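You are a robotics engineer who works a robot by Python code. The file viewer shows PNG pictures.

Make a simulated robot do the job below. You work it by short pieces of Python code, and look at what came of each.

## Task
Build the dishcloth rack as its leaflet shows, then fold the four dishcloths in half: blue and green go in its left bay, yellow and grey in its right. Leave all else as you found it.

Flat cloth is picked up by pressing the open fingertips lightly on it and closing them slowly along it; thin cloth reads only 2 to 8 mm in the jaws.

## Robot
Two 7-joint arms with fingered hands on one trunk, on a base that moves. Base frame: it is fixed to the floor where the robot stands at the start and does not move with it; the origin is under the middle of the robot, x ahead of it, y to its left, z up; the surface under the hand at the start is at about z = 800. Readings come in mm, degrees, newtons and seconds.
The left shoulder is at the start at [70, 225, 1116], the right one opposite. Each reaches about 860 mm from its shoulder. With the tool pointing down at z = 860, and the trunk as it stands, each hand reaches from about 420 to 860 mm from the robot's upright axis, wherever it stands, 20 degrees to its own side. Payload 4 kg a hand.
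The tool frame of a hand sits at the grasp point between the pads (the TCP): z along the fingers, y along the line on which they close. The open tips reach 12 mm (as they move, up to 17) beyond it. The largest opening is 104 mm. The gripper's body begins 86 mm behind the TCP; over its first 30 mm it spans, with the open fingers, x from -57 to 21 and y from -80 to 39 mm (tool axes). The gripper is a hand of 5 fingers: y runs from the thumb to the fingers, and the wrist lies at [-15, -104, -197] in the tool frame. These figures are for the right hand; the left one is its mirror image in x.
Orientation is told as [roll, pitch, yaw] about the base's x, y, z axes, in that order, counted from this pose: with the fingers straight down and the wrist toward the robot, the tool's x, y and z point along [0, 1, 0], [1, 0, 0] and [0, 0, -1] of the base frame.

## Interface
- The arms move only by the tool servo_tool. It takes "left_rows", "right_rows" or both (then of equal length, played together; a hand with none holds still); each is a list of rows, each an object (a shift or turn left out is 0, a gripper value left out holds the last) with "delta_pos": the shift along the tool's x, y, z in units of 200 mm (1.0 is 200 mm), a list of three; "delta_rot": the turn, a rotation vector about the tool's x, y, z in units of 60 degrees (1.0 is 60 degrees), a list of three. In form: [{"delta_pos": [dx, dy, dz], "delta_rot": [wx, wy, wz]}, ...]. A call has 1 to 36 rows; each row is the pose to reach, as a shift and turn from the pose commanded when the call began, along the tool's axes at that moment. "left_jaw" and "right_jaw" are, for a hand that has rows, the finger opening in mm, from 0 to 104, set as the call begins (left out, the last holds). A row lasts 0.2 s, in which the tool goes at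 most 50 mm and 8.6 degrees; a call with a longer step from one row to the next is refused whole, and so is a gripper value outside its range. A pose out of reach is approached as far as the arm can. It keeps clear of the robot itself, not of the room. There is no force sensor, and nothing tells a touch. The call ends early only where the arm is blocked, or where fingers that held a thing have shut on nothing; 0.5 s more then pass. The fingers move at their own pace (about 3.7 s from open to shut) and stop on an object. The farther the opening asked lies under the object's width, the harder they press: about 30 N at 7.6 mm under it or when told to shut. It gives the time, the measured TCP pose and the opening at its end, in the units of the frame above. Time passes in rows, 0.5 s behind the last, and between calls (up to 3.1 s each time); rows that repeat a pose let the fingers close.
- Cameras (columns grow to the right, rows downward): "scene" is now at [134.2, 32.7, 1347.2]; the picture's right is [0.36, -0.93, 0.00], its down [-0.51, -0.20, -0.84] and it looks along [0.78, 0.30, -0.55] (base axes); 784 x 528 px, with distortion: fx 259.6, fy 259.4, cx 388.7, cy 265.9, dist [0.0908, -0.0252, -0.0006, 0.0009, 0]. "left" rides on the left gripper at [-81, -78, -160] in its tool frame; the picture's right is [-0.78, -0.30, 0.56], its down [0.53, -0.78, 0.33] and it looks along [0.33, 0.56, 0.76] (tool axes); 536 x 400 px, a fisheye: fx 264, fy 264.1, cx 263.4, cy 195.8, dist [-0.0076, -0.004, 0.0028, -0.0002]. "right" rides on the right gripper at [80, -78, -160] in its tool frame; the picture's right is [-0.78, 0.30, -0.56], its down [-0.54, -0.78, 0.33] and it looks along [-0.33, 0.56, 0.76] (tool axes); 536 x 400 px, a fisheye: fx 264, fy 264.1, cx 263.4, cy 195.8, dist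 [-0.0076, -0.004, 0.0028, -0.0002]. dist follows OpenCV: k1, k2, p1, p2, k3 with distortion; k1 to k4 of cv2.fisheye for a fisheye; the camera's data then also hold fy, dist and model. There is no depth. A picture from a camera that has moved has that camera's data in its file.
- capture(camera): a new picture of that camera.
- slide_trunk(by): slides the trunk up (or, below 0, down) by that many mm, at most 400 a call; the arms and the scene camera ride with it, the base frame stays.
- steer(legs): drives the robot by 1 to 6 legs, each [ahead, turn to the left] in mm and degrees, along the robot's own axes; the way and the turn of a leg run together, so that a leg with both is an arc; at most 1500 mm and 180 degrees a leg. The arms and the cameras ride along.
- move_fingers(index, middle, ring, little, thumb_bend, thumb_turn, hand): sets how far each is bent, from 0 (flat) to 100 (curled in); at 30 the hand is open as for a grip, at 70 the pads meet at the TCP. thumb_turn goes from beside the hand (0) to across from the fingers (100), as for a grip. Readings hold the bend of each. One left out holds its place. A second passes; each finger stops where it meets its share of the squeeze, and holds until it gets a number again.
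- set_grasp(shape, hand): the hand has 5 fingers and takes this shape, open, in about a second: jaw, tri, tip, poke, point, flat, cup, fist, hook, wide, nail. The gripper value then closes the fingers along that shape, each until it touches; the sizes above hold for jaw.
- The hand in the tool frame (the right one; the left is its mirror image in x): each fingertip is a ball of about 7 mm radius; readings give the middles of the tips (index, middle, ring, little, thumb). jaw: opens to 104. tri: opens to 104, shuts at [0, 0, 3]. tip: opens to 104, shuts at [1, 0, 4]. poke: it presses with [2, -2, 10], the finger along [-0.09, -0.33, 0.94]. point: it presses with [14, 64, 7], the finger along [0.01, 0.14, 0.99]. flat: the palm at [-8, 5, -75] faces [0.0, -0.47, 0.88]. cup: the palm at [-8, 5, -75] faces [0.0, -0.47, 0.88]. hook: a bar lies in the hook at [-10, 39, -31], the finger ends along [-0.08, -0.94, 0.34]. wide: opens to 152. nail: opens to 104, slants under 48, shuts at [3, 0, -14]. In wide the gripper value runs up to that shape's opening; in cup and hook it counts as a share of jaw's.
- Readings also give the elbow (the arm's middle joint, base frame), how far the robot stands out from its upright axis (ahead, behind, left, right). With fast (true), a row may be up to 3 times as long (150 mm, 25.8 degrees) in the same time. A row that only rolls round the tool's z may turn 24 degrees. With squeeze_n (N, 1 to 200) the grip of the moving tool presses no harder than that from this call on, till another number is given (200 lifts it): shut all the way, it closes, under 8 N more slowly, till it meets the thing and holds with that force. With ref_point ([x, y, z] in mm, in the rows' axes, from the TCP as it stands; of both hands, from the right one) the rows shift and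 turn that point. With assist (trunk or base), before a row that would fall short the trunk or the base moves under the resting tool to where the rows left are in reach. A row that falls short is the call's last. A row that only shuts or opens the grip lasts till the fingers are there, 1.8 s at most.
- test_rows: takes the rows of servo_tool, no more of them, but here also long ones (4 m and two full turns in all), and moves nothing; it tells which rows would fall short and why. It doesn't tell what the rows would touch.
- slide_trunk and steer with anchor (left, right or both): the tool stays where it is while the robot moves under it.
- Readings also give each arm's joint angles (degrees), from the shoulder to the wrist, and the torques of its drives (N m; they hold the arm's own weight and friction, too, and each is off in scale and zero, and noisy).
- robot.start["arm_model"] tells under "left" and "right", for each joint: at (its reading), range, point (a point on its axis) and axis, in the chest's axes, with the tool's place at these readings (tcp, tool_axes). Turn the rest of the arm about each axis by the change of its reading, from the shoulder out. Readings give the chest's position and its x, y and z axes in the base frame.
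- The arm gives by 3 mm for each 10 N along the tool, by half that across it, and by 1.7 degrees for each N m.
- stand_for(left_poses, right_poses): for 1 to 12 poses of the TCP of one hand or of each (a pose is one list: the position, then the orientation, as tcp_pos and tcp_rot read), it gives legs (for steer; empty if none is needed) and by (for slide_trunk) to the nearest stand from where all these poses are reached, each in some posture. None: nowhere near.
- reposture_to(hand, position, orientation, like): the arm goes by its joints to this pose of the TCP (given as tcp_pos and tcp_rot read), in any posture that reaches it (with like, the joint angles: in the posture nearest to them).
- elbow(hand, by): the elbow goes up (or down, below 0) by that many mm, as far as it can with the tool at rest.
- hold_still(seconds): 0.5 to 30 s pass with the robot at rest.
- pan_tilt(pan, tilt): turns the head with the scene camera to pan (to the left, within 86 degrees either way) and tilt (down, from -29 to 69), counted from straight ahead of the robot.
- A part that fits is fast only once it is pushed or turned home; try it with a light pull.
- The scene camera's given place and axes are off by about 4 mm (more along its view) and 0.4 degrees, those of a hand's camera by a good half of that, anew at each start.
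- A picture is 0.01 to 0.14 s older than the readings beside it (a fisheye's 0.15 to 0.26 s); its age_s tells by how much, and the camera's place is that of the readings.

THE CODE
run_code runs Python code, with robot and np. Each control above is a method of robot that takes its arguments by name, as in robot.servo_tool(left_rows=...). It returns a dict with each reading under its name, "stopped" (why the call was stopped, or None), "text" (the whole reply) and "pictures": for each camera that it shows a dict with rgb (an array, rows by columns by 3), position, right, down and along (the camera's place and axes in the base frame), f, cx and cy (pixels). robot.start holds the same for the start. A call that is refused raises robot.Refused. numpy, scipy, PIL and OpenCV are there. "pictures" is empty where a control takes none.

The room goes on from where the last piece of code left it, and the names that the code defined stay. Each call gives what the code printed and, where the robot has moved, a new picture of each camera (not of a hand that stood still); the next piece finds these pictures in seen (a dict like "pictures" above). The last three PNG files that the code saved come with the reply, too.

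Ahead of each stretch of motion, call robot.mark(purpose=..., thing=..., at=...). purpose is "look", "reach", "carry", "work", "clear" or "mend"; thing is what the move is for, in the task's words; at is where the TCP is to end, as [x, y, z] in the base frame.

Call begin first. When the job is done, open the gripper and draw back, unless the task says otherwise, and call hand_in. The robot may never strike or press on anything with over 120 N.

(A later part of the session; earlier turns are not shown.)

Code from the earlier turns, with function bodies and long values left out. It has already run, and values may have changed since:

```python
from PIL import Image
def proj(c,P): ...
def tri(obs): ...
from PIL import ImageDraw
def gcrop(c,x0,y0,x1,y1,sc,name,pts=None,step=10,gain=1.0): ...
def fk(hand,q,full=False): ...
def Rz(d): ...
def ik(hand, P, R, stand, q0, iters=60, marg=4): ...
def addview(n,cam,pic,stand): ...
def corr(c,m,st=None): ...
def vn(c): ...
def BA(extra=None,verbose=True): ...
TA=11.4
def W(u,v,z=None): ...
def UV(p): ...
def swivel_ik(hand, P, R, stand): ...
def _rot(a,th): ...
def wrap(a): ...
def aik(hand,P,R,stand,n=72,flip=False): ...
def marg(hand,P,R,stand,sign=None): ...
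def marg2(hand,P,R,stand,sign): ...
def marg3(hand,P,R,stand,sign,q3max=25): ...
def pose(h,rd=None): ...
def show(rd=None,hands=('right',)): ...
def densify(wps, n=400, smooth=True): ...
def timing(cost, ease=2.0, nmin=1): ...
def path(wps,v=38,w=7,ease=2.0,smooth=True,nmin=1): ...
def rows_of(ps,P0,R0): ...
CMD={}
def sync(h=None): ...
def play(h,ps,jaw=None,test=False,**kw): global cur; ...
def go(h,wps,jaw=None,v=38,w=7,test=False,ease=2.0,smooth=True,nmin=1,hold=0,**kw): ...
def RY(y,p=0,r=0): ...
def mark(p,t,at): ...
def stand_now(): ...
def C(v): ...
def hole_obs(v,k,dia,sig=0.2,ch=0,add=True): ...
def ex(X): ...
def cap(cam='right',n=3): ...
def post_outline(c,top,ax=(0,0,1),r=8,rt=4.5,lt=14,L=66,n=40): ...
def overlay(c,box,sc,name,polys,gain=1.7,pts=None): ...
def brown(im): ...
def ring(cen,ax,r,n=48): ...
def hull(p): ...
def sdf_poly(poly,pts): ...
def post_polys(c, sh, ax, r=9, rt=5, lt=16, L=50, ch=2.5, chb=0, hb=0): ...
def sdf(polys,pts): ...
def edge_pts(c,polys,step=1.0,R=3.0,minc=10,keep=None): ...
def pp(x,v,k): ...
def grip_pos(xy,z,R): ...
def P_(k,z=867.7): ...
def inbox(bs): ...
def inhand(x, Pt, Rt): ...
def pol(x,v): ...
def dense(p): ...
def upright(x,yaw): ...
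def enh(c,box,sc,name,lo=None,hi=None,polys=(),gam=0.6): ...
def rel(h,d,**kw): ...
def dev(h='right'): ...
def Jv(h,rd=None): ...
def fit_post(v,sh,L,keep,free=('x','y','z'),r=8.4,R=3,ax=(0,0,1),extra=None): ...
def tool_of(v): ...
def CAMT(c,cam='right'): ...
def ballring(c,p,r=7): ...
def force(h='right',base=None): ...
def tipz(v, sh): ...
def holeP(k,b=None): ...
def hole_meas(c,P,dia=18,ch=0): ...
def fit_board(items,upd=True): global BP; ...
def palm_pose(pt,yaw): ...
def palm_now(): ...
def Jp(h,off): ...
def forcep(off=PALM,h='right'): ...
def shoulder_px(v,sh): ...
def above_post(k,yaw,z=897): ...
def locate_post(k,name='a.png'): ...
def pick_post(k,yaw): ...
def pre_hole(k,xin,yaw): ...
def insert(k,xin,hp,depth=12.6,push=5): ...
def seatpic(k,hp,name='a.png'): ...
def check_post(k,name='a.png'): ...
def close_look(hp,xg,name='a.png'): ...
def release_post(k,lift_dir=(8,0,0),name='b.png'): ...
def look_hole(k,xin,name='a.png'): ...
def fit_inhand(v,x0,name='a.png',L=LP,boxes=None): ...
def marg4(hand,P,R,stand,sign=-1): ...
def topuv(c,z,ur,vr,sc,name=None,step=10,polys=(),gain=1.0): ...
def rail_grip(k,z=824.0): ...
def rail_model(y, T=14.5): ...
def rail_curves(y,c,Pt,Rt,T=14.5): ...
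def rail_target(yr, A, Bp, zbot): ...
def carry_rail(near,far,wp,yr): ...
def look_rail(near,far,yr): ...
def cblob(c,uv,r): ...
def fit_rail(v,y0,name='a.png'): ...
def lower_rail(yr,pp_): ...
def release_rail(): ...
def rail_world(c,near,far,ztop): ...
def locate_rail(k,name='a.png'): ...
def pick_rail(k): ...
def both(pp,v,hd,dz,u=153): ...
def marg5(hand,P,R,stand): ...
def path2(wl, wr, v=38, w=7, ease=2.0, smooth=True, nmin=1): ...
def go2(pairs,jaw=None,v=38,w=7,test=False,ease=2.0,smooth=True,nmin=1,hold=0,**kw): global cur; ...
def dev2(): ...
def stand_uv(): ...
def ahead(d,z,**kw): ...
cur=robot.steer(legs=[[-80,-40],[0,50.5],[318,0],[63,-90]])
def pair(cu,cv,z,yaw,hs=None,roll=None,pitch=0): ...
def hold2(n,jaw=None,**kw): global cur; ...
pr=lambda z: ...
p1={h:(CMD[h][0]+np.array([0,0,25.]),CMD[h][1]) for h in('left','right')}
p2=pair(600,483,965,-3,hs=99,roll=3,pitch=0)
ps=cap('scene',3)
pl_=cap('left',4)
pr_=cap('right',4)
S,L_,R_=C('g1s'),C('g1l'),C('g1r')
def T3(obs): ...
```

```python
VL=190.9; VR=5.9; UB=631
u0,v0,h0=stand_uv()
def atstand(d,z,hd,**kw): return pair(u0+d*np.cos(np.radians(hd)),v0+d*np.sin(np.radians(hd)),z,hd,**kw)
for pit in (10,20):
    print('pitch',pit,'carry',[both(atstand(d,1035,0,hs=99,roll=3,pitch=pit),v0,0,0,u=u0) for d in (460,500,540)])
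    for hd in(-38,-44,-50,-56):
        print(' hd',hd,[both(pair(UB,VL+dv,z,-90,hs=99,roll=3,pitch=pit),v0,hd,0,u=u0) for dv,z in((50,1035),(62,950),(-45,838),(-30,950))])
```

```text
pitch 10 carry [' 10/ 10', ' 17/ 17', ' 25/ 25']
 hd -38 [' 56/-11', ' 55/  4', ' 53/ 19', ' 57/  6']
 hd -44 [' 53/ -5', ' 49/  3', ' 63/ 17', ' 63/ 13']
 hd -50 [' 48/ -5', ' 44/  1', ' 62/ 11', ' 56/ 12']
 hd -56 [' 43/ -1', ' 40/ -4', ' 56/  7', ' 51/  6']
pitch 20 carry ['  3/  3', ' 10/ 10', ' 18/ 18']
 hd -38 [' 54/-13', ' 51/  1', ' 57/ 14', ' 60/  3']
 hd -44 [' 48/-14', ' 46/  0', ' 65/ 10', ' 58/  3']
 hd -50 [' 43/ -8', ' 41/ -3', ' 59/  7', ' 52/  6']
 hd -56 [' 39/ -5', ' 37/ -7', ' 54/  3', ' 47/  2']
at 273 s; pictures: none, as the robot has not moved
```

```python
print([ (j['range']) for j in robot.start['arm_model']['right']['joints']] if 'joints' in robot.start['arm_model']['right'] else robot.start['arm_model']['right'])
def bestq(hand,P,R,v,hd,dz,u):
    p=W(u,v); Q,m,E=aik(hand,P,R,(p[0],p[1],TA+hd,1116+dz),n=36)
    if len(m)==0: return None
    ok=(Q[:,5]<0)&(Q[:,1]<115)&(E[:,2]<120)&(Q[:,2]<10); i=np.argmax(np.where(ok,m,-99)); return np.round(Q[i]).astype(int),int(m[i]),np.round(E[i]).astype(int)
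for dv,z in((50,1035),(62,950),(-45,838),(-30,950)):
    print(dv,z,bestq('right',*pair(UB,VL+dv,z,-90,hs=99,roll=3,pitch=15)['right'],v0,-44,0,u0))
for dz in(0,80,150):
  for hd in(-35,-42,-50):
    print('dz',dz,'hd',hd,[both(pair(UB,VL+dv,z,-90,hs=99,roll=3,pitch=15),v0,hd,dz,u=u0) for dv,z in((50,1035),(62,950),(-45,838),(-30,950))])
```

```text
{'at': [85.24, 14.89, -72.94, 100.28, -129.24, 99.74, -104.34], 'range': [[-66.0, 170.0], [-23.0, 147.0], [-147.0, 147.0], [2.0, 144.0], [-164.0, 164.0], [-115.0, 115.0], [-172.0, 172.0]], 'point': [[69.8, -155.2, 0.0], [69.8, -225.2, 0.0], [165.2, -250.7, -7.9], [393.0, -291.5, -20.9], [422.2, -198.6, 6.4], [441.8, 2.7, 65.9], [474.9, 2.7, 22.0]], 'axis': [[0.0, -1.0, -0.0002], [-0.0828, 0.0002, -0.9966], [0.9631, -0.2569, -0.0801], [0.004, -0.2837, 0.9589], [0.0929, 0.9549, 0.2821], [-0.7737, 0.2476, -0.5831], [0.6019, 0.0003, -0.7986]], 'slides': [False, False, False, False, False, False, False], 'tcp': [546.2, 17.8, -131.3], 'tool_axes': [[-0.0002, 1.0, 0.0001], [1.0, 0.0002, 0.0001], [0.0001, 0.0001, -1.0]]}
50 1035 (array([ 109,  -14,  -92,   87,   73, -125,  136]), -9, array([ 369, -128,  103]))
62 950 (array([ 112,  -19, -108,   88,   83, -110,  147]), 3, array([355, -99, 110]))
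-45 838 (array([  96,   -7, -117,   89,   63, -103,  144]), 12, array([ 394, -166,   25]))
-30 950 (array([ 110,   -6, -110,   92,   74, -107,  140]), 8, array([ 379, -169,  103]))
dz 0 hd -35 [' 55/-14', ' 56/  0', ' 50/ 17', ' 54/  2']
dz 0 hd -42 [' 52/ -9', ' 49/  5', ' 62/ 14', ' 62/  8']
dz 0 hd -50 [' 45/ -3', ' 42/ -1', ' 60/  9', ' 54/  8']
dz 80 hd -35 [' 57/  1', ' 58/  9', ' 46/ 15', ' 54/ 18']
dz 80 hd -42 [' 50/  0', ' 51/  3', ' 58/ 15', ' 64/ 13']
dz 80 hd -50 [' 44/  0', ' 44/ -1', ' 68/ 10', ' 56/  8']
dz 150 hd -35 [' 59/ 10', ' 62/  7', ' 40/ 17', ' 51/ 14']
dz 150 hd -42 [' 52/  5', ' 55/  3', ' 52/ 14', ' 63/ 12']
dz 150 hd -50 [' 45/  0', ' 49/ -1', ' 62/ 11', ' 61/  7']
at 273 s; pictures: none, as the robot has not moved
```

```python
keys=((45,1030,0),(60,950,5),(-45,838,18),(-30,950,10))
for dz in(0,60,120,180):
  for hd in(-22,-28,-34,-40):
    print('dz',dz,'hd',hd,[both(pair(UB,VL+dv,z,-90,hs=99,roll=3,pitch=p),v0,hd,dz,u=u0) for dv,z,p in keys])
```

```text
dz 0 hd -22 [' 35/ -5', ' 43/  0', ' 27/  8', ' 28/  1']
dz 0 hd -28 [' 46/ -7', ' 54/  5', ' 39/ 11', ' 40/  0']
dz 0 hd -34 [' 50/ -8', ' 56/  3', ' 49/ 15', ' 51/  7']
dz 0 hd -40 [' 52/ -1', ' 55/ 10', ' 60/ 14', ' 61/  6']
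dz 60 hd -22 [' 37/  5', ' 43/  7', ' 23/  7', ' 28/ 11']
dz 60 hd -28 [' 48/  3', ' 53/ 11', ' 36/ 11', ' 39/ 17']
dz 60 hd -34 [' 55/  2', ' 61/ 13', ' 46/ 13', ' 50/ 16']
dz 60 hd -40 [' 52/  8', ' 55/ 11', ' 56/ 13', ' 60/ 17']
dz 120 hd -22 [' 37/ 11', ' 42/  5', '-99/ 10', ' 26/ 11']
dz 120 hd -28 [' 48/ 13', ' 52/  9', ' 30/ 11', ' 38/ 13']
dz 120 hd -34 [' 57/ 19', ' 62/ 13', ' 42/ 14', ' 49/ 18']
dz 120 hd -40 [' 56/ 17', ' 58/ 11', ' 52/ 14', ' 59/ 16']
dz 180 hd -22 [' 37/  9', ' 39/  5', '-99/ 17', ' 22/  9']
dz 180 hd -28 [' 47/ 12', ' 50/  9', '-99/ 16', ' 35/ 13']
dz 180 hd -34 [' 57/ 16', ' 60/ 12', ' 30/ 17', ' 46/ 16']
dz 180 hd -40 [' 61/ 15', ' 62/ 10', ' 43/ 14', ' 56/ 18']
at 273 s; pictures: none, as the robot has not moved
```

```python
tgt=pair(UB,VL+50,1030,-90,hs=99,roll=3,pitch=0)
mark('carry','green dishcloth',tgt['right'][0])
cur=robot.slide_trunk(by=100); print(cur['stopped'])
cur=robot.steer(legs=[[0,-40]]); print(cur['stopped'])
sync(); dev2(); print(stand_uv())
lay=[pair(UB,VL+52,1035,-90,hs=99,roll=3,pitch=0),pair(UB,VL+60,950,-90,hs=99,roll=3,pitch=5),pair(UB,VL-45,838,-90,hs=99,roll=3,pitch=18)]
go2(lay,test=True)
```

```text
None
None
left [ 550.61  259.28 1064.4 ] dev [0. 0. 0.] w 3.2 q [  70   29  -60  125   49 -105   71]
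right [ 414.26  115.8  1065.3 ] dev [0. 0. 0.] w 0.0 q [  71   44  -59  135   54 -108   83]
t 277.7 None
(np.float64(141.14033276020206), np.float64(496.0898471732107), np.float64(-36.18394428403714))
every row is in reach
at 278 s; pictures: scene, right, left
```

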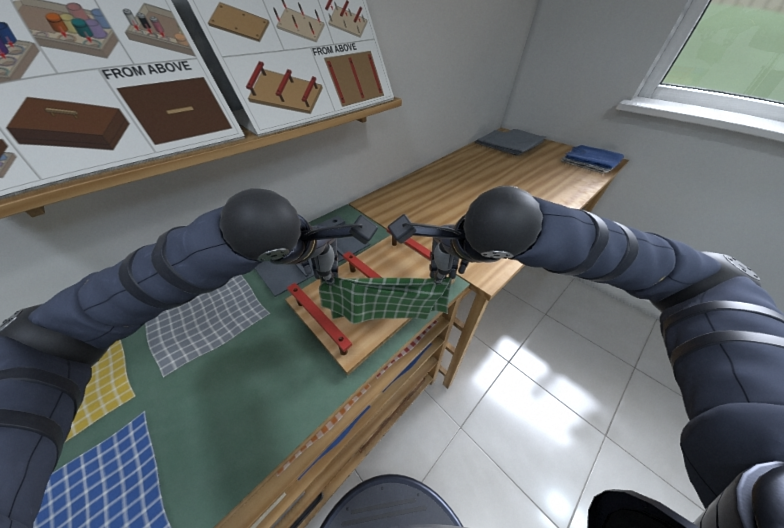

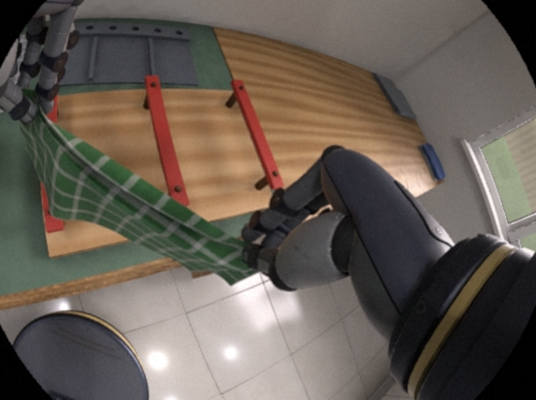

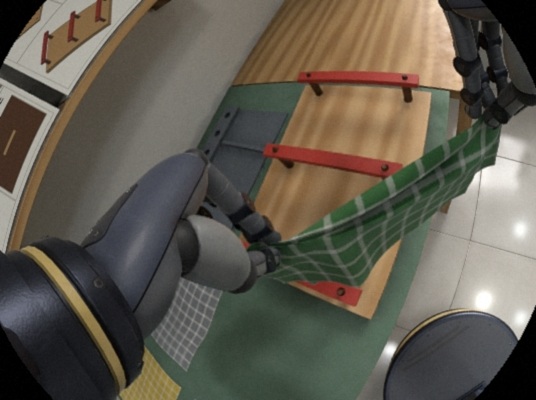

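```python
def pstate():
    a,b=UV(CMD['left'][0]),UV(CMD['right'][0]); c=(a+b)/2; d=a-b
    return np.array([c[0],c[1],c[2],np.degrees(np.arctan2(d[1],d[0]))-90]),np.hypot(d[0],d[1])/2
def swing(to,pit0=0,pit1=0,n=4,hs=99,roll=3):
    s,_=pstate(); to=np.array(to,float)
    return [pair(*(s+(to-s)*k/n),hs=hs,roll=roll,pitch=pit0+(pit1-pit0)*k/n) for k in range(1,n+1)]
print(pstate())
def laypath(V,pts,hs=99,ub=UB): return [pair(ub,V+dv,z,-90,hs=hs,roll=3,pitch=p) for dv,z,p in pts]
path=swing((UB,VL+60,1030,-90))+laypath(VL,[(66,965,3),(50,925,8),(10,887,14),(-28,864,18),(-48,855,20)])
ok=go2(path,test=True)
```

```text
(array([ 482.44,  187.54, 1064.85,  -43.54]), np.float64(98.96697681550144))
every row is in reach
at 278 s; pictures: scene
```

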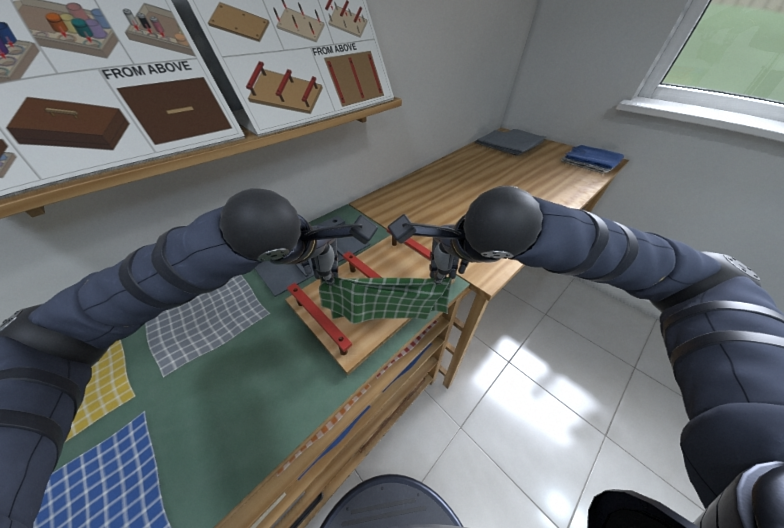

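```python
mark('carry','green dishcloth',path[-1]['right'][0])
go2(path[:5],v=26,w=6,hold=1)
dev2()
def look3(n='x',z=823,ur=(470,790),vr=(-120,330),sc=2.4,hands=True):
    st=stand_now(); s=cap('scene',3); addview(n+'s','scene',s,st)
    if hands:
        l=cap('left',2); r=cap('right',2); addview(n+'l','left',l,st); addview(n+'r','right',r,st)
        Image.fromarray(np.clip(np.hstack([l['rgb'],r['rgb']])*1.25,0,255).astype(np.uint8)).resize((1608,600),Image.BICUBIC).save('h.png')
    topuv(C(n+'s'),z,ur,vr,sc,'t.png',step=20,gain=1.2)
look3('g2',vr=(60,380),sc=3)
```

```text
left [729.8  257.02 965.2 ] dev [-0.2   0.12  0.2 ] w 3.2 q [ 60  39 -53  84  80 -66 -20]
right [531.6 257.1 964.8] dev [-0.4  0.2 -0.2] w 0.0 q [  90   -3 -100   96   68 -114  151]
t 281.6 None
at 282 s; pictures: scene, right, left, h.png, t.png
```

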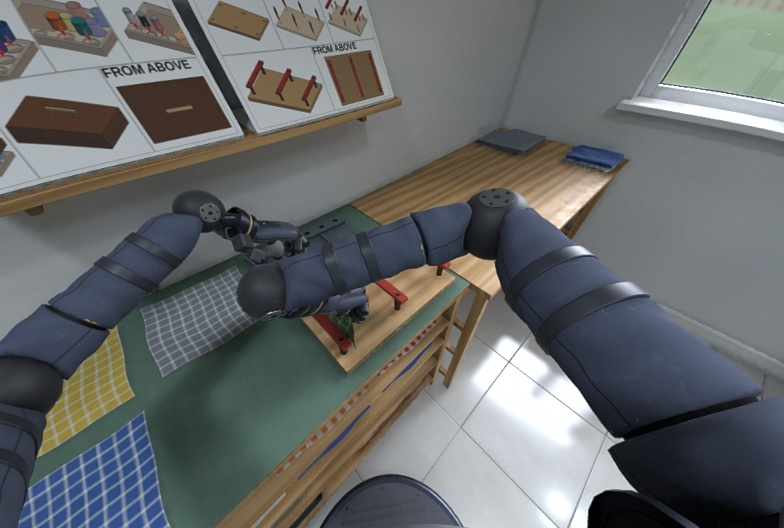

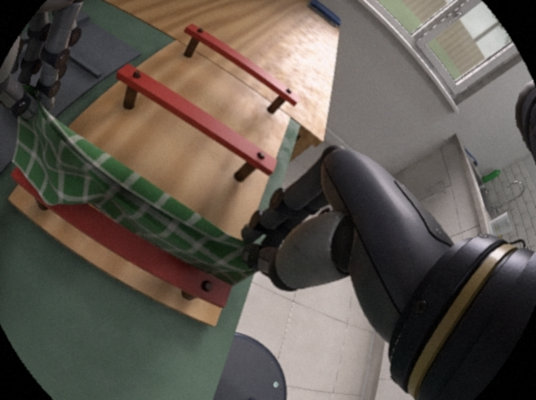

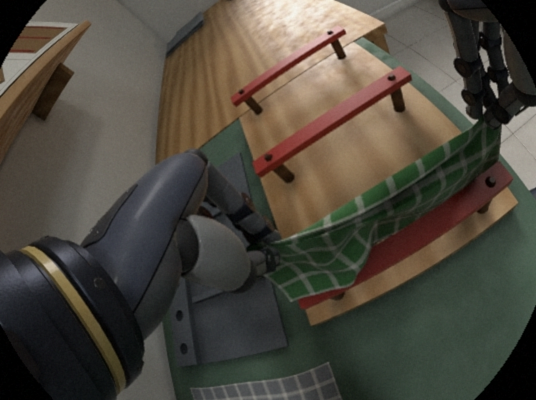

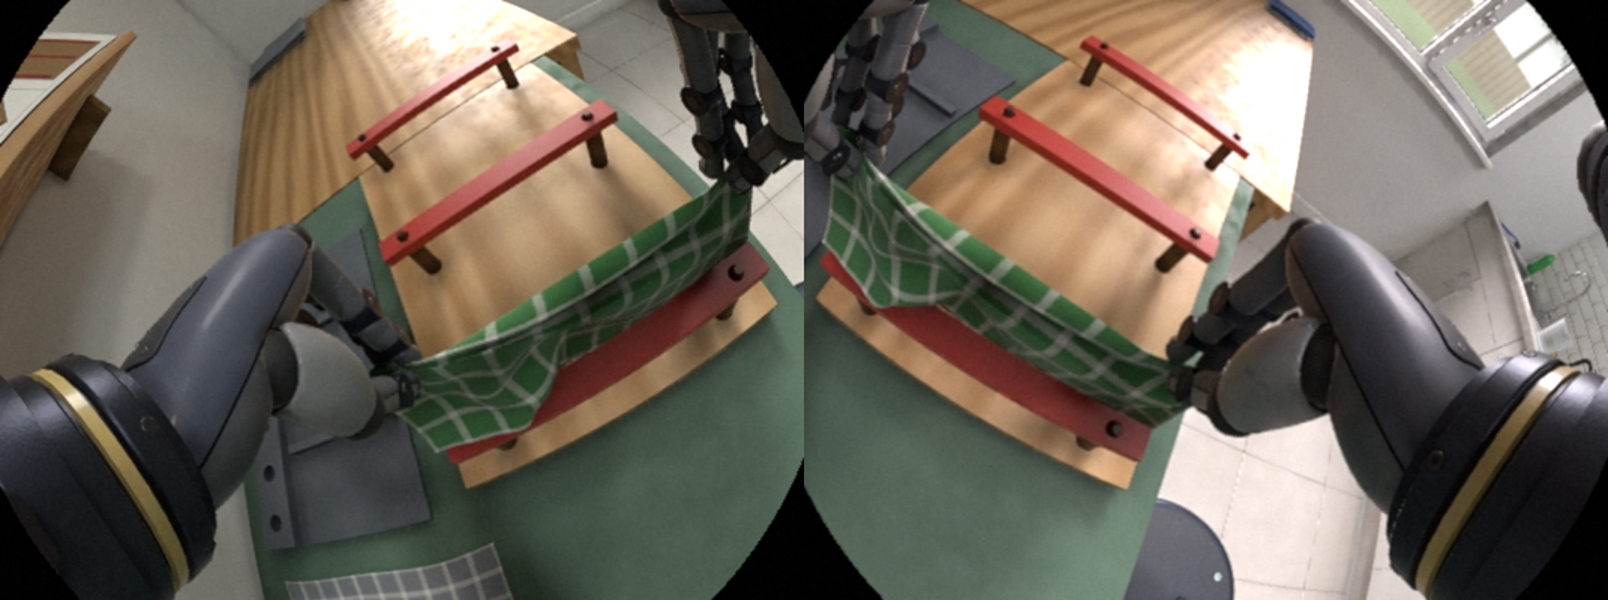

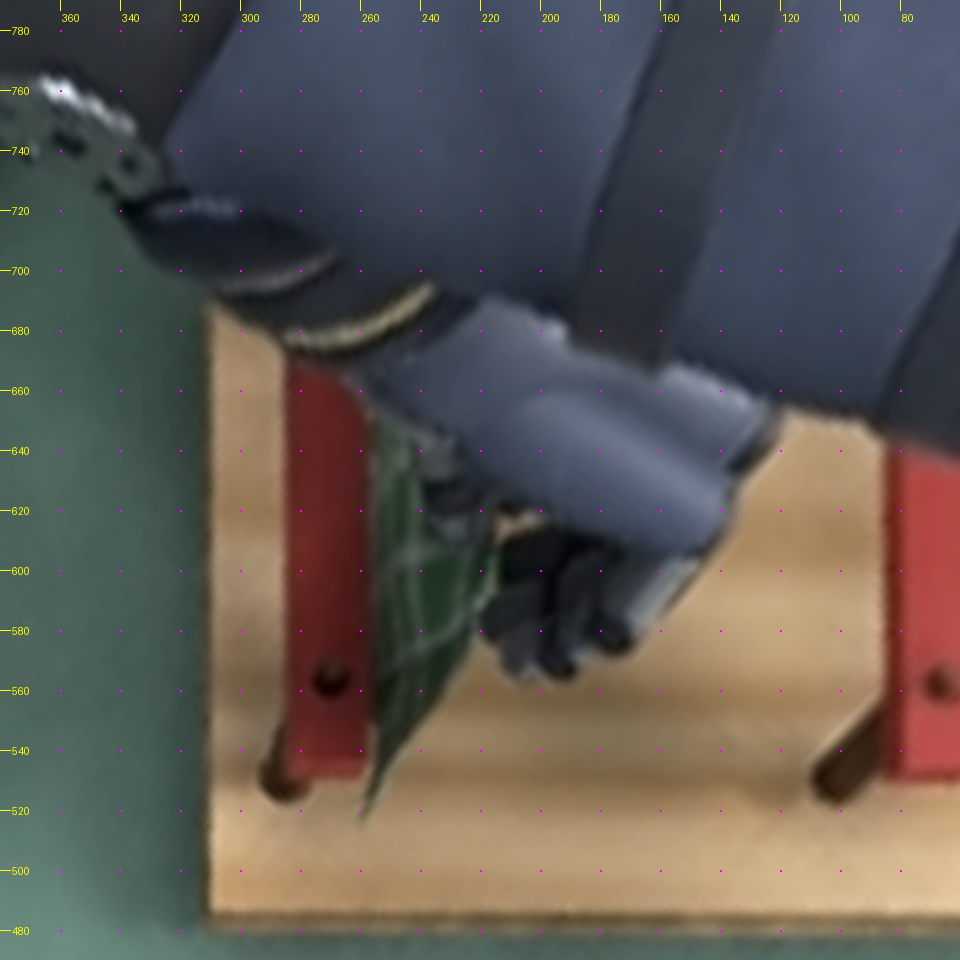

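```python
if go2(path[5:],test=True):
    go2(path[5:],v=16,w=5,hold=2)
dev2()
look3('g3',vr=(60,380),sc=3)
```

```text
every row is in reach
left [729.68 143.1  855.1 ] dev [-0.32  0.2   0.1 ] w 3.2 q [ 50  21 -48  59  86 -43 -47]
right [532.07 142.54 855.3 ] dev [ 0.07 -0.36  0.3 ] w 0.0 q [  78    1 -116   87   45 -111  147]
t 284.9 None
at 285 s; pictures: scene, right, left, h.png, t.png
```

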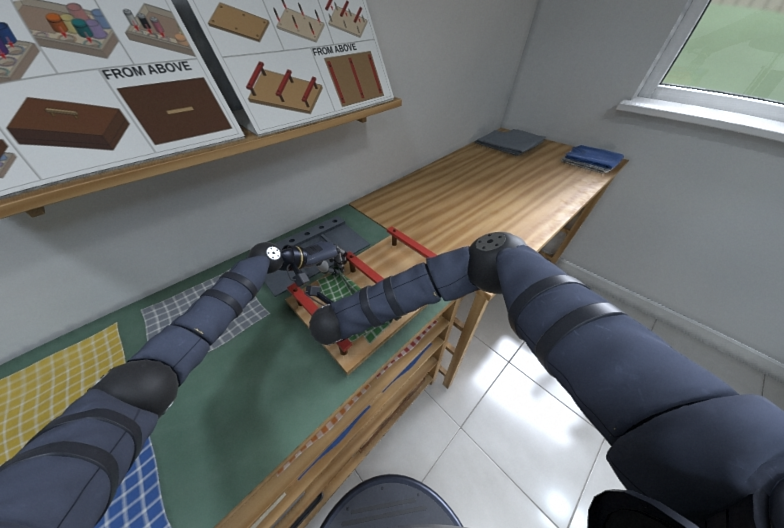

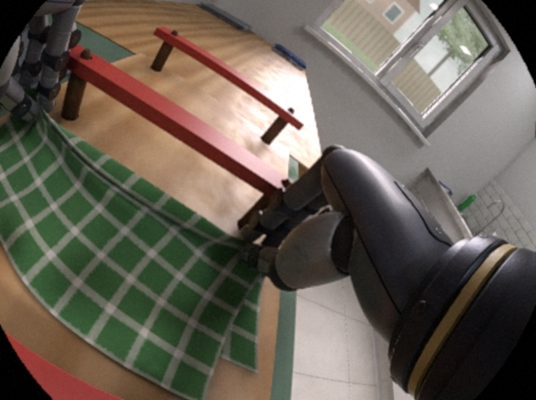

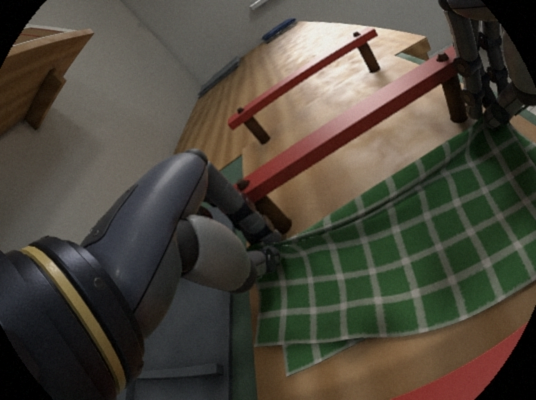

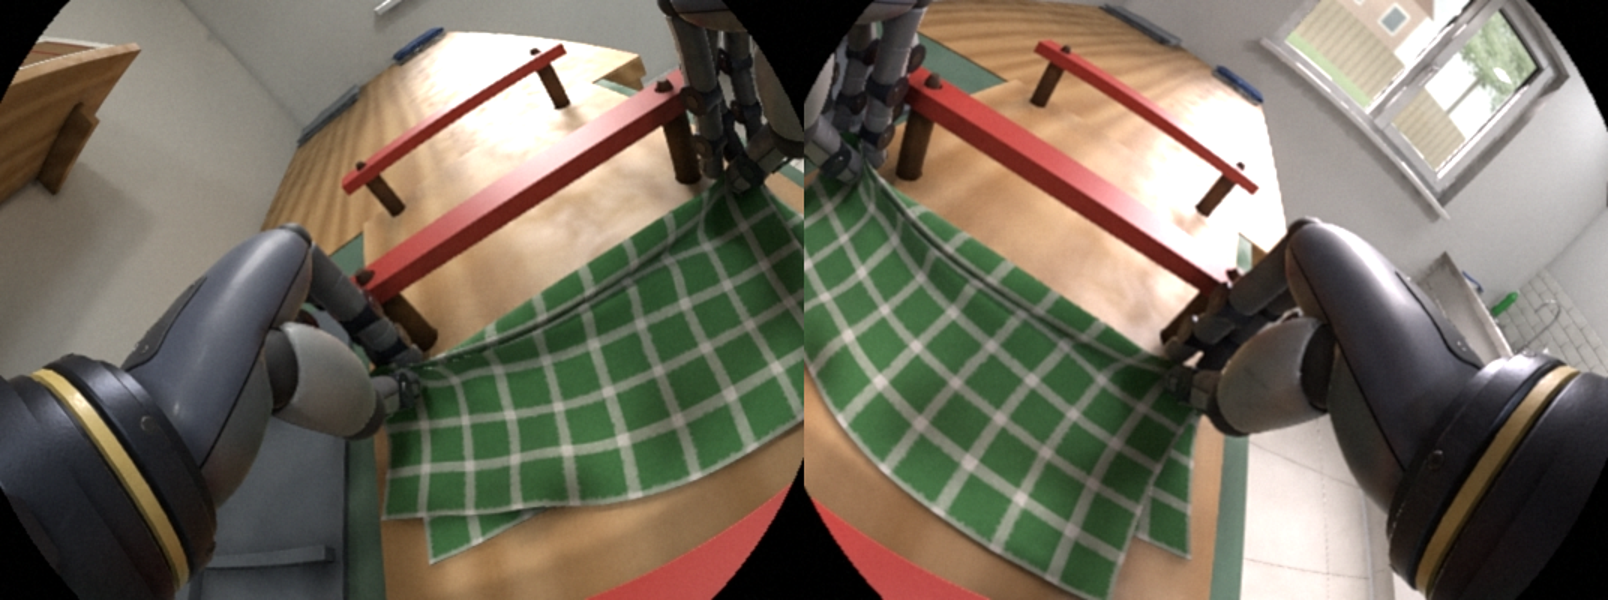

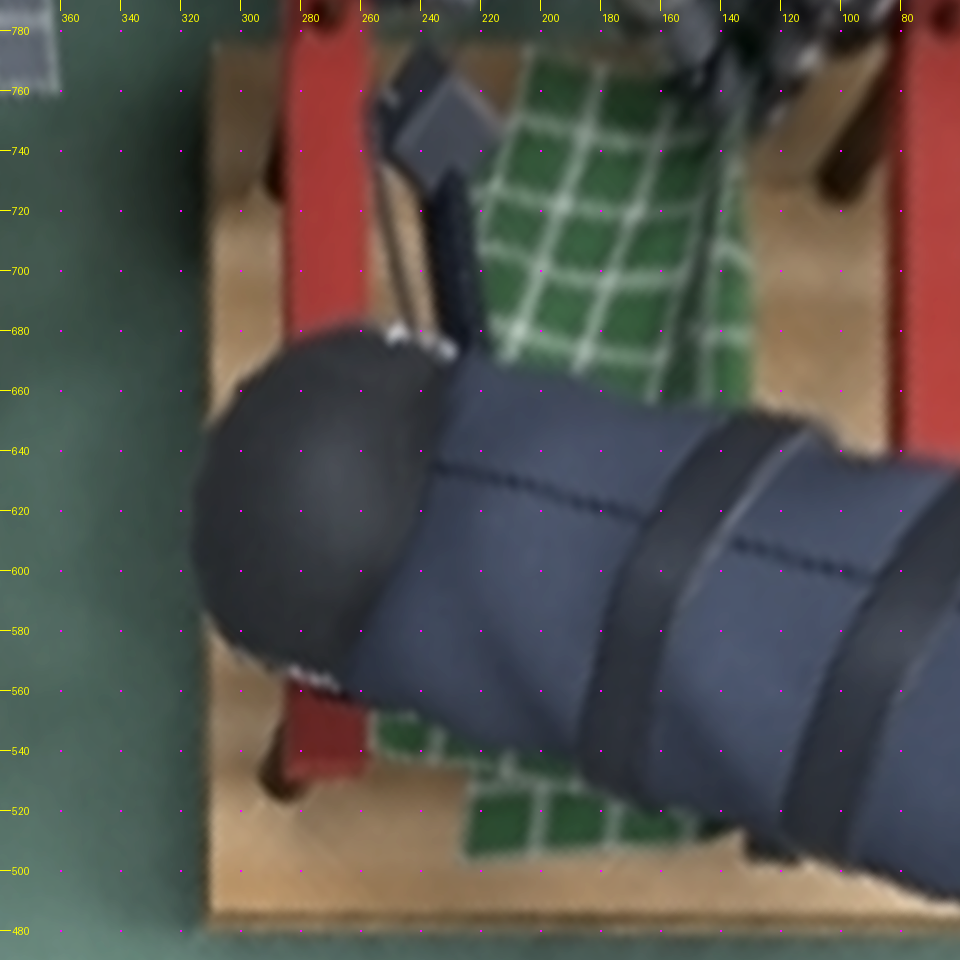

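```python
a=topuv(C('g3l'),824,(470,800),(80,310),3,None,step=20,gain=1.3); b=topuv(C('g3r'),824,(470,800),(80,310),3,None,step=20,gain=1.3)
Image.fromarray(np.hstack([np.array(a),np.array(b)])).save('t.png')
```

```text
at 285 s; pictures: t.png
```

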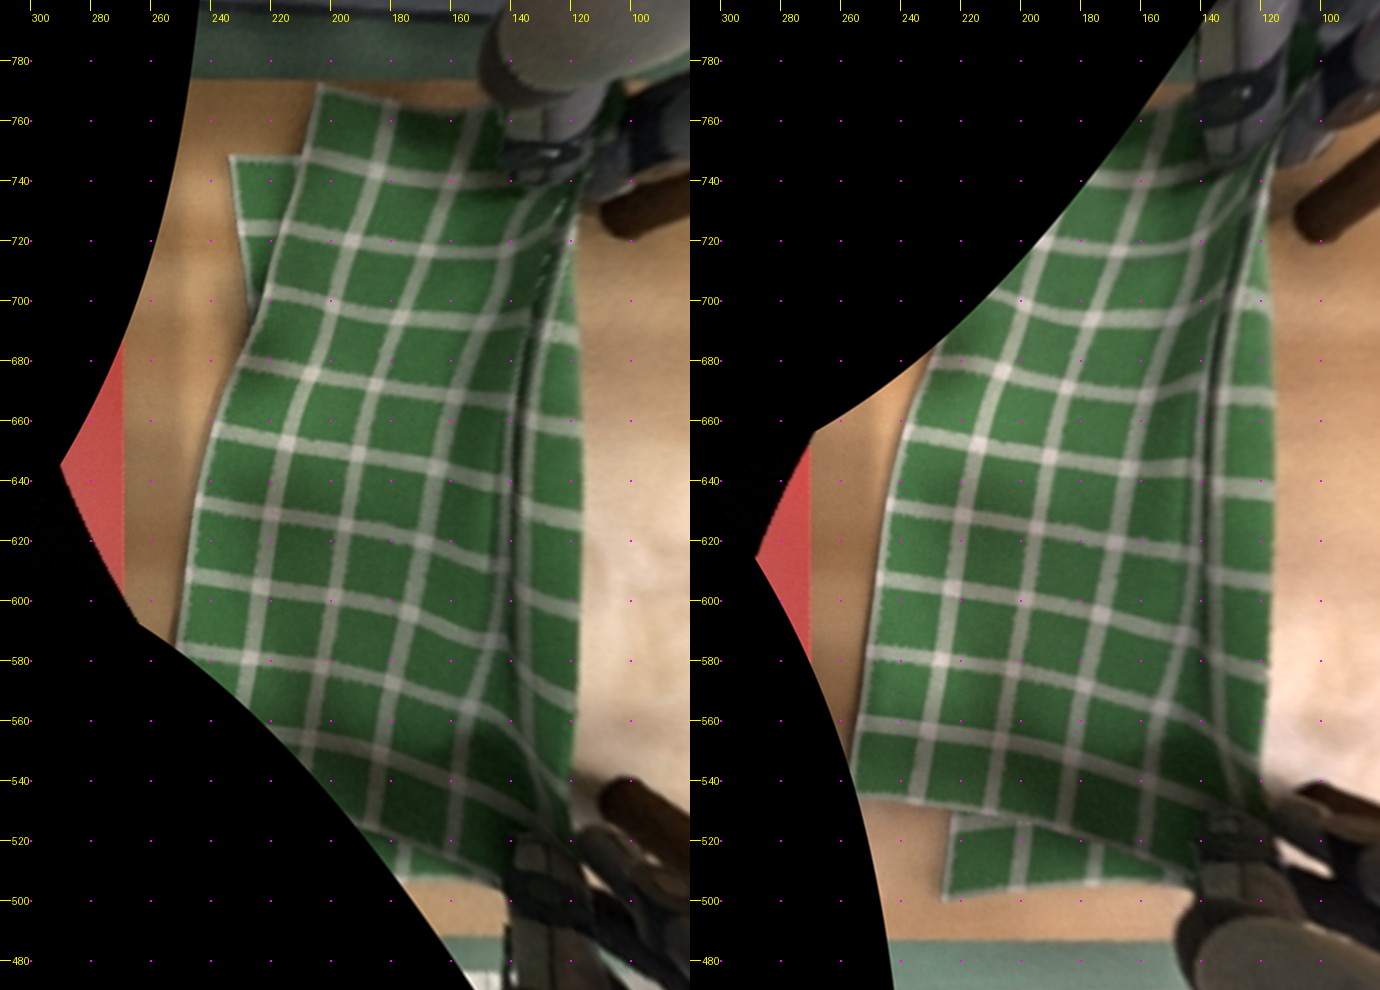

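```python
p=laypath(VL,[(-42,858,20),(-36,868,20),(-30,905,14),(-25,935,10)])
mark('clear','green dishcloth',p[-1]['right'][0])
go2(p[:2],jaw=32,v=5,hold=2)
go2(p[2:],v=20,hold=2)
dev2()
look3('g4',vr=(60,380),sc=3)
a=topuv(C('g4l'),824,(470,800),(80,310),3,None,step=20,gain=1.3); b=topuv(C('g4r'),824,(470,800),(80,310),3,None,step=20,gain=1.3)
Image.fromarray(np.hstack([np.array(a),np.array(b)])).save('t.png')
```

```text
left [730.58 165.77 935.6 ] dev [ 0.58 -0.13  0.6 ] w 33.5 q [ 60  26 -54  69  79 -56 -26]
right [532.09 165.39 934.8 ] dev [ 0.09 -0.51 -0.2 ] w 31.7 q [  89    5 -108   97   58 -111  146]
t 288.3 None
at 288 s; pictures: scene, right, left, h.png, t.png
```

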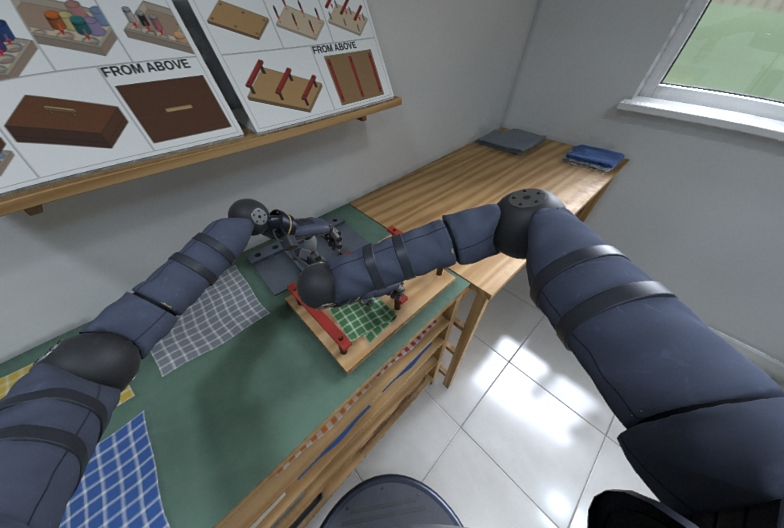

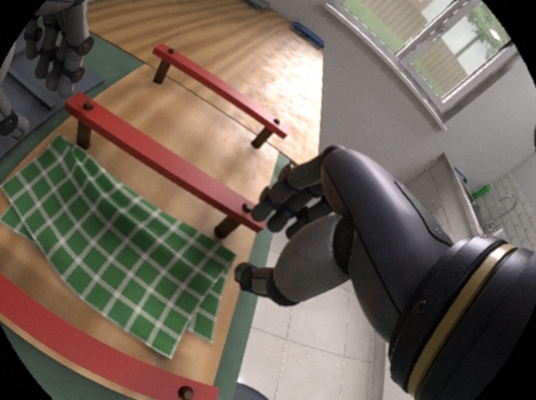

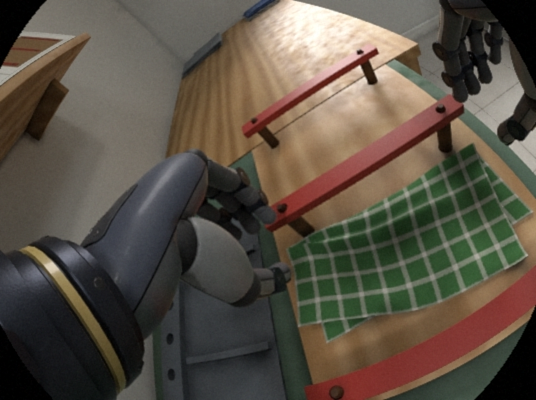

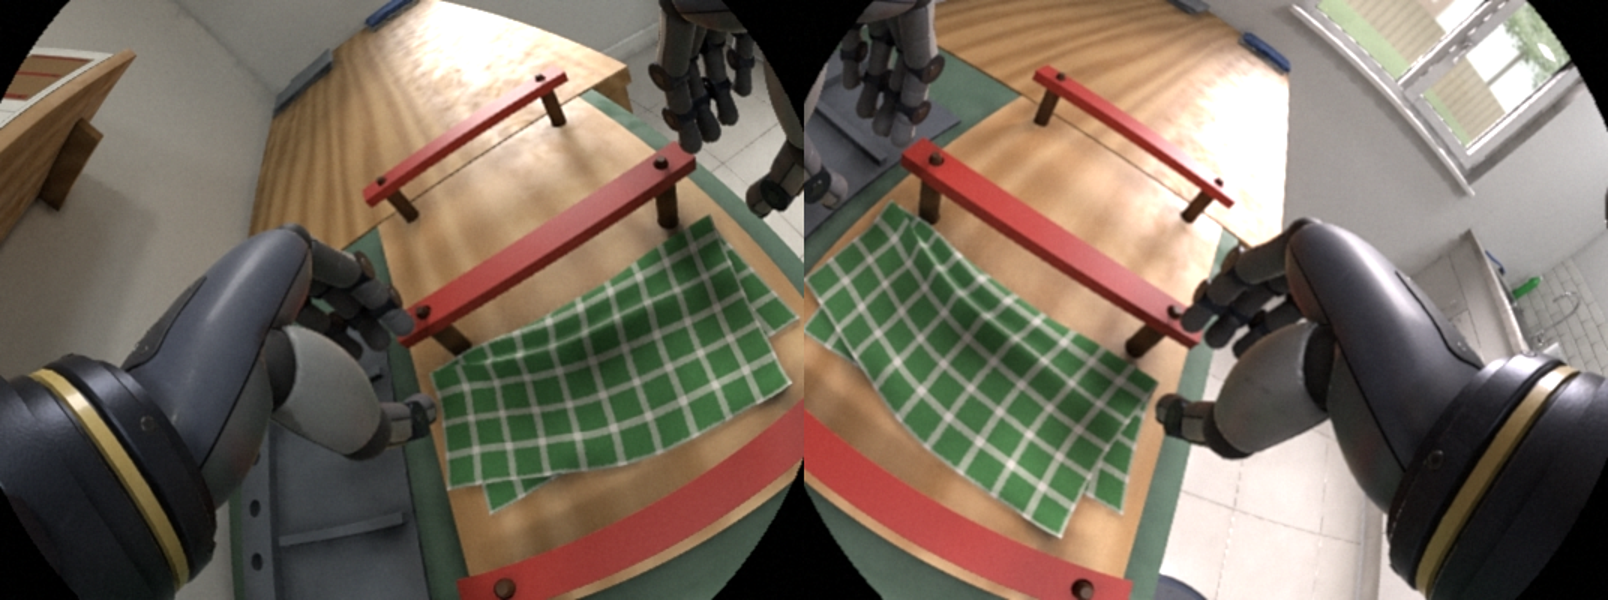

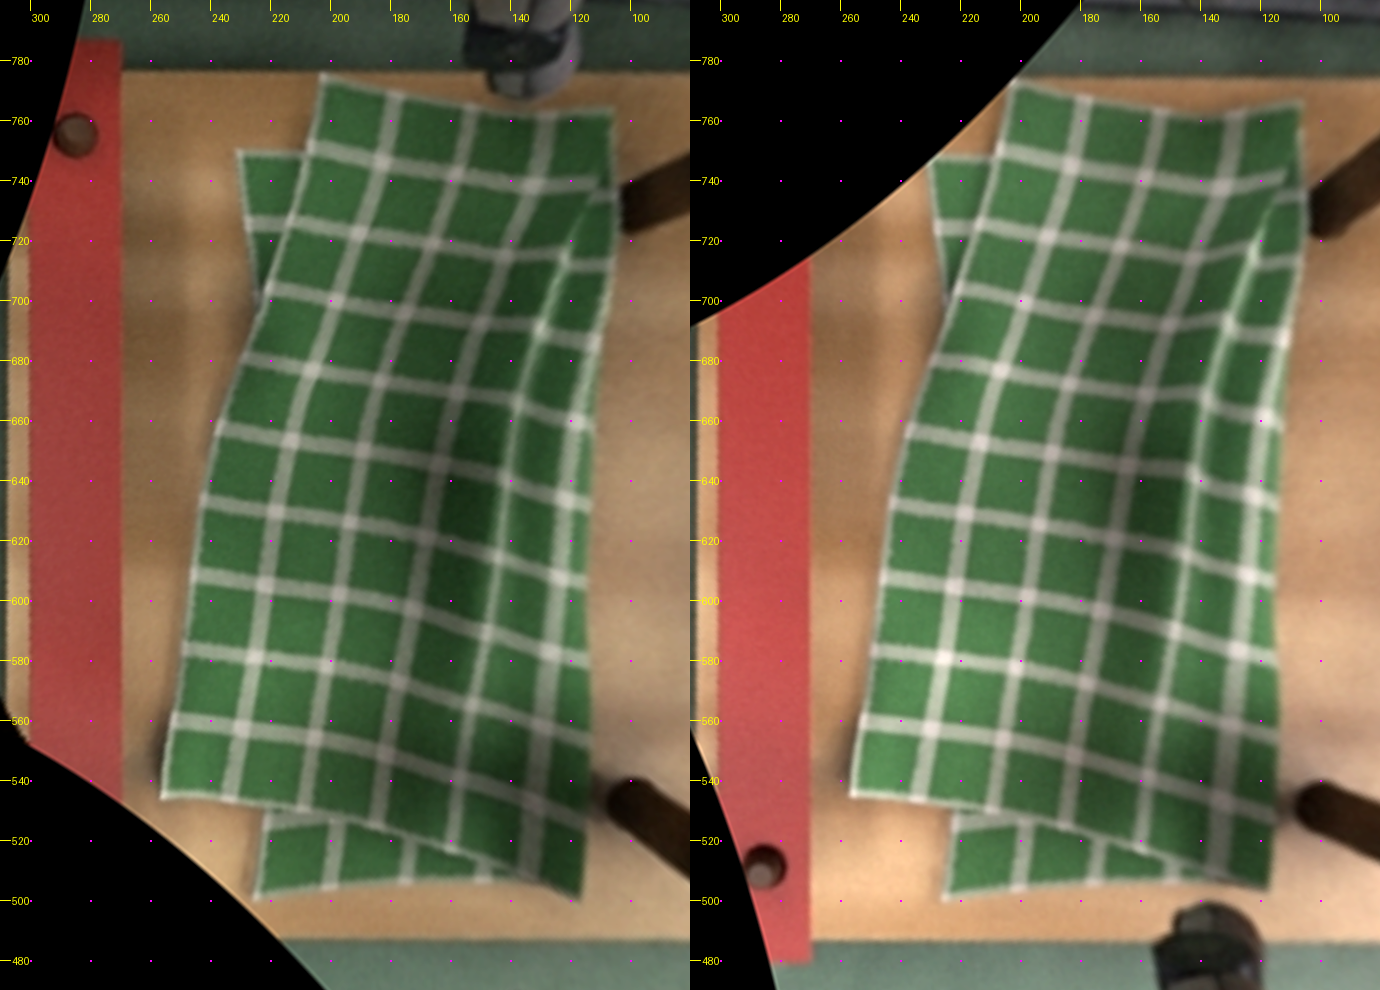

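```python
pp=pair(600,483,965,-3,hs=99,roll=3,pitch=0); Pr,Rr=pp['right']
cL,cR,cS=C('g1l'),C('g1r'),C('g1s')
def ov(c,box,sc,name):
    x0,y0,x1,y1=box
    I=Image.fromarray(np.clip(c['rgb'][y0:y1,x0:x1]*1.4,0,255).astype(np.uint8)).resize(((x1-x0)*sc,(y1-y0)*sc),Image.BICUBIC); d=ImageDraw.Draw(I)
    for y in range(-80,61,10):
        for z in range(-90,11,10):
            q=proj(c,Pr+Rr@np.array([0,y,z])); a=((q[0]-x0+.5)*sc,(q[1]-y0+.5)*sc)
            d.ellipse([a[0]-2,a[1]-2,a[0]+2,a[1]+2],fill=(255,255,0) if z!=-50 else (255,0,255))
            if z in(-50,) : d.text((a[0]+3,a[1]),str(y),fill=(0,255,255))
            if y==-60: d.text((a[0]+3,a[1]-10),'z%d'%z,fill=(255,128,0))
    I.save(name)
ov(cR,(200,120,460,340),4,'a.png'); ov(cL,(400,0,536,160),6,'b.png')
for o in ([(cR,(253,255)),(cL,(499,112))],[(cR,(292,262)),(cL,(530,72))],[(cR,(255,218)),(cL,(465,96))]):
    P,e=tri(o); print(Rr.T@(P-Pr),e)
```

```text
[  8.52 -16.66 -16.07] [ 0.13 -0.25  0.18  0.23]
[ 13.42 -31.43 -66.48] [ 0.33 -0.61  0.45  0.58]
[11.36 14.35 -4.42] [ 0.19 -0.31  0.2   0.31]
at 288 s; pictures: a.png, b.png
```

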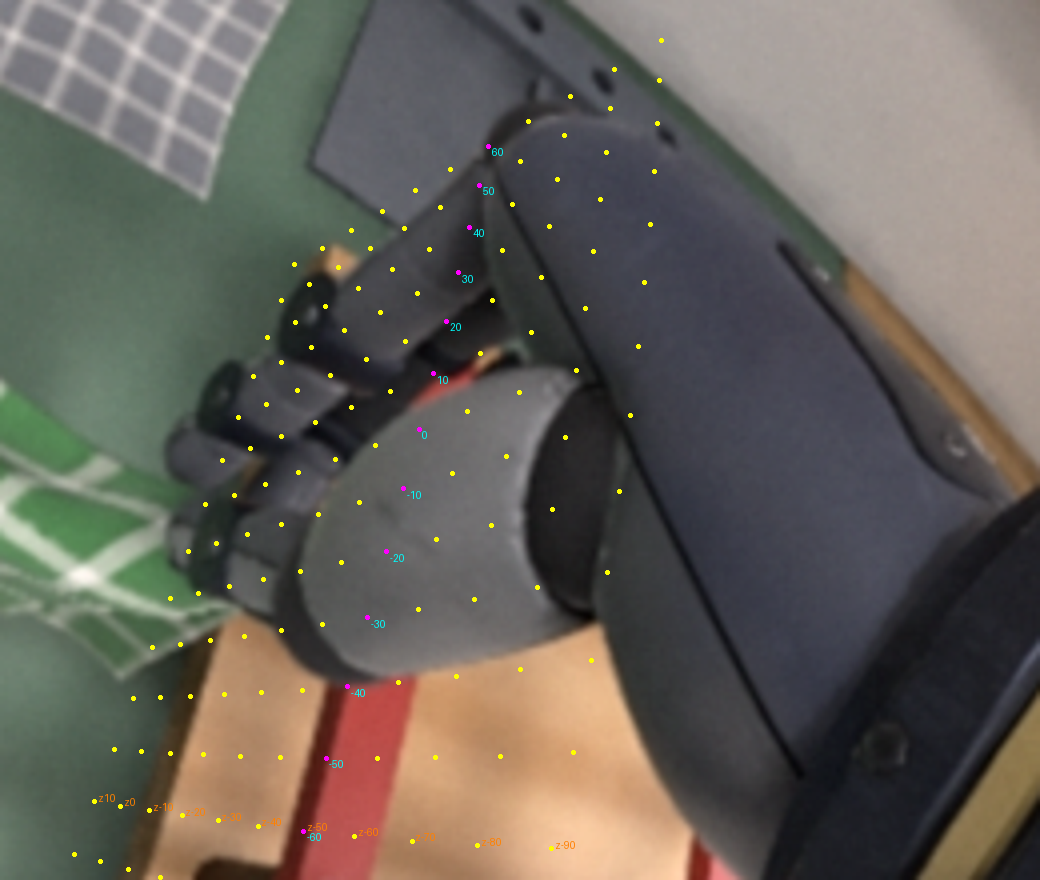

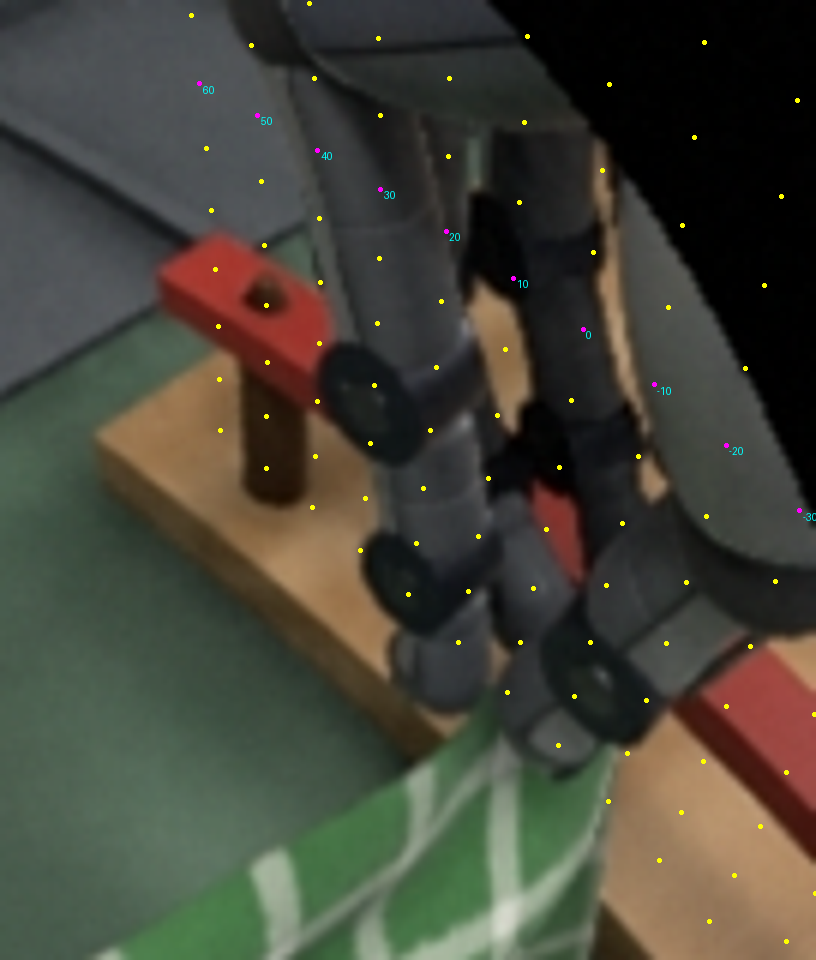

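```python
def hp(h,u,v,z,yaw=-90,pitch=0,roll=2):
    return (W(u,v,z),pair(0,0,0,yaw,roll=roll,pitch=pitch)[h][1])
def two(l,r,z,yaw=-90,pitch=0,roll=2): return {'left':hp('left',*l,z,yaw,pitch,roll),'right':hp('right',*r,z,yaw,pitch,roll)}
l0,r0=np.array([742,175.]),np.array([558,214.])
th=np.radians(13.7); Rm=np.array([[np.cos(th),-np.sin(th)],[np.sin(th),np.cos(th)]])
f=lambda p: Rm@(p-[654,229.5])+[626,234]
l1,r1=f(l0),f(r0); print(l1,r1)
dn=[two(l0,r0,880,-95,2),two(l0,r0,842,-95,2)]
pr=[two(l0,r0,832.3,-95,2)]
tw=[two(l1,r1,832.3,-83,2)]
go2(dn+pr+tw,test=True)
```

```text
[724.4  201.89] [536.4 196.2]
every row is in reach
at 288 s; pictures: scene
```

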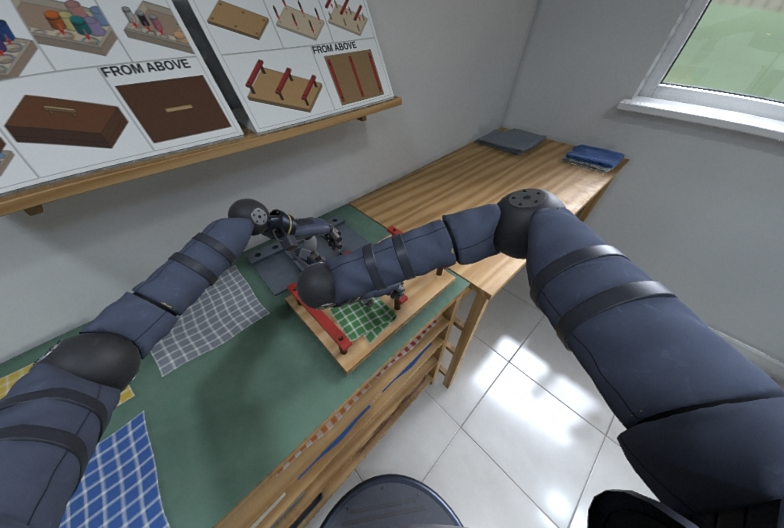

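```python
l0,r0=np.array([745,175.]),np.array([555,214.]); l1,r1=f(l0),f(r0)
mark('mend','green dishcloth',W(*r1,832))
go2([two(l0,r0,885,-95,2,3),two(l0,r0,842,-95,2,3)],jaw=16,v=25)
go2([two(l0,r0,832.0,-95,2,3)],v=5,hold=1)
dev2()
look3('g5',vr=(60,380),sc=3)
def tops(n,ur=(470,800),vr=(80,310),z=824,sc=3):
    a=topuv(C(n+'l'),z,ur,vr,sc,None,step=20,gain=1.3); b=topuv(C(n+'r'),z,ur,vr,sc,None,step=20,gain=1.3)
    Image.fromarray(np.hstack([np.array(a),np.array(b)])).save('t.png')
tops('g5')
```

```text
left [744.58 174.98 835.  ] dev [-0.42 -0.02  3.  ] w 16.9 q [ 59  17 -56  47  82 -57 -45]
right [554.88 214.66 835.6 ] dev [-0.12  0.66  3.6 ] w 16.2 q [  72   -2 -103   80   50 -106  146]
t 291.8 None
at 292 s; pictures: scene, right, left, h.png, t.png
```

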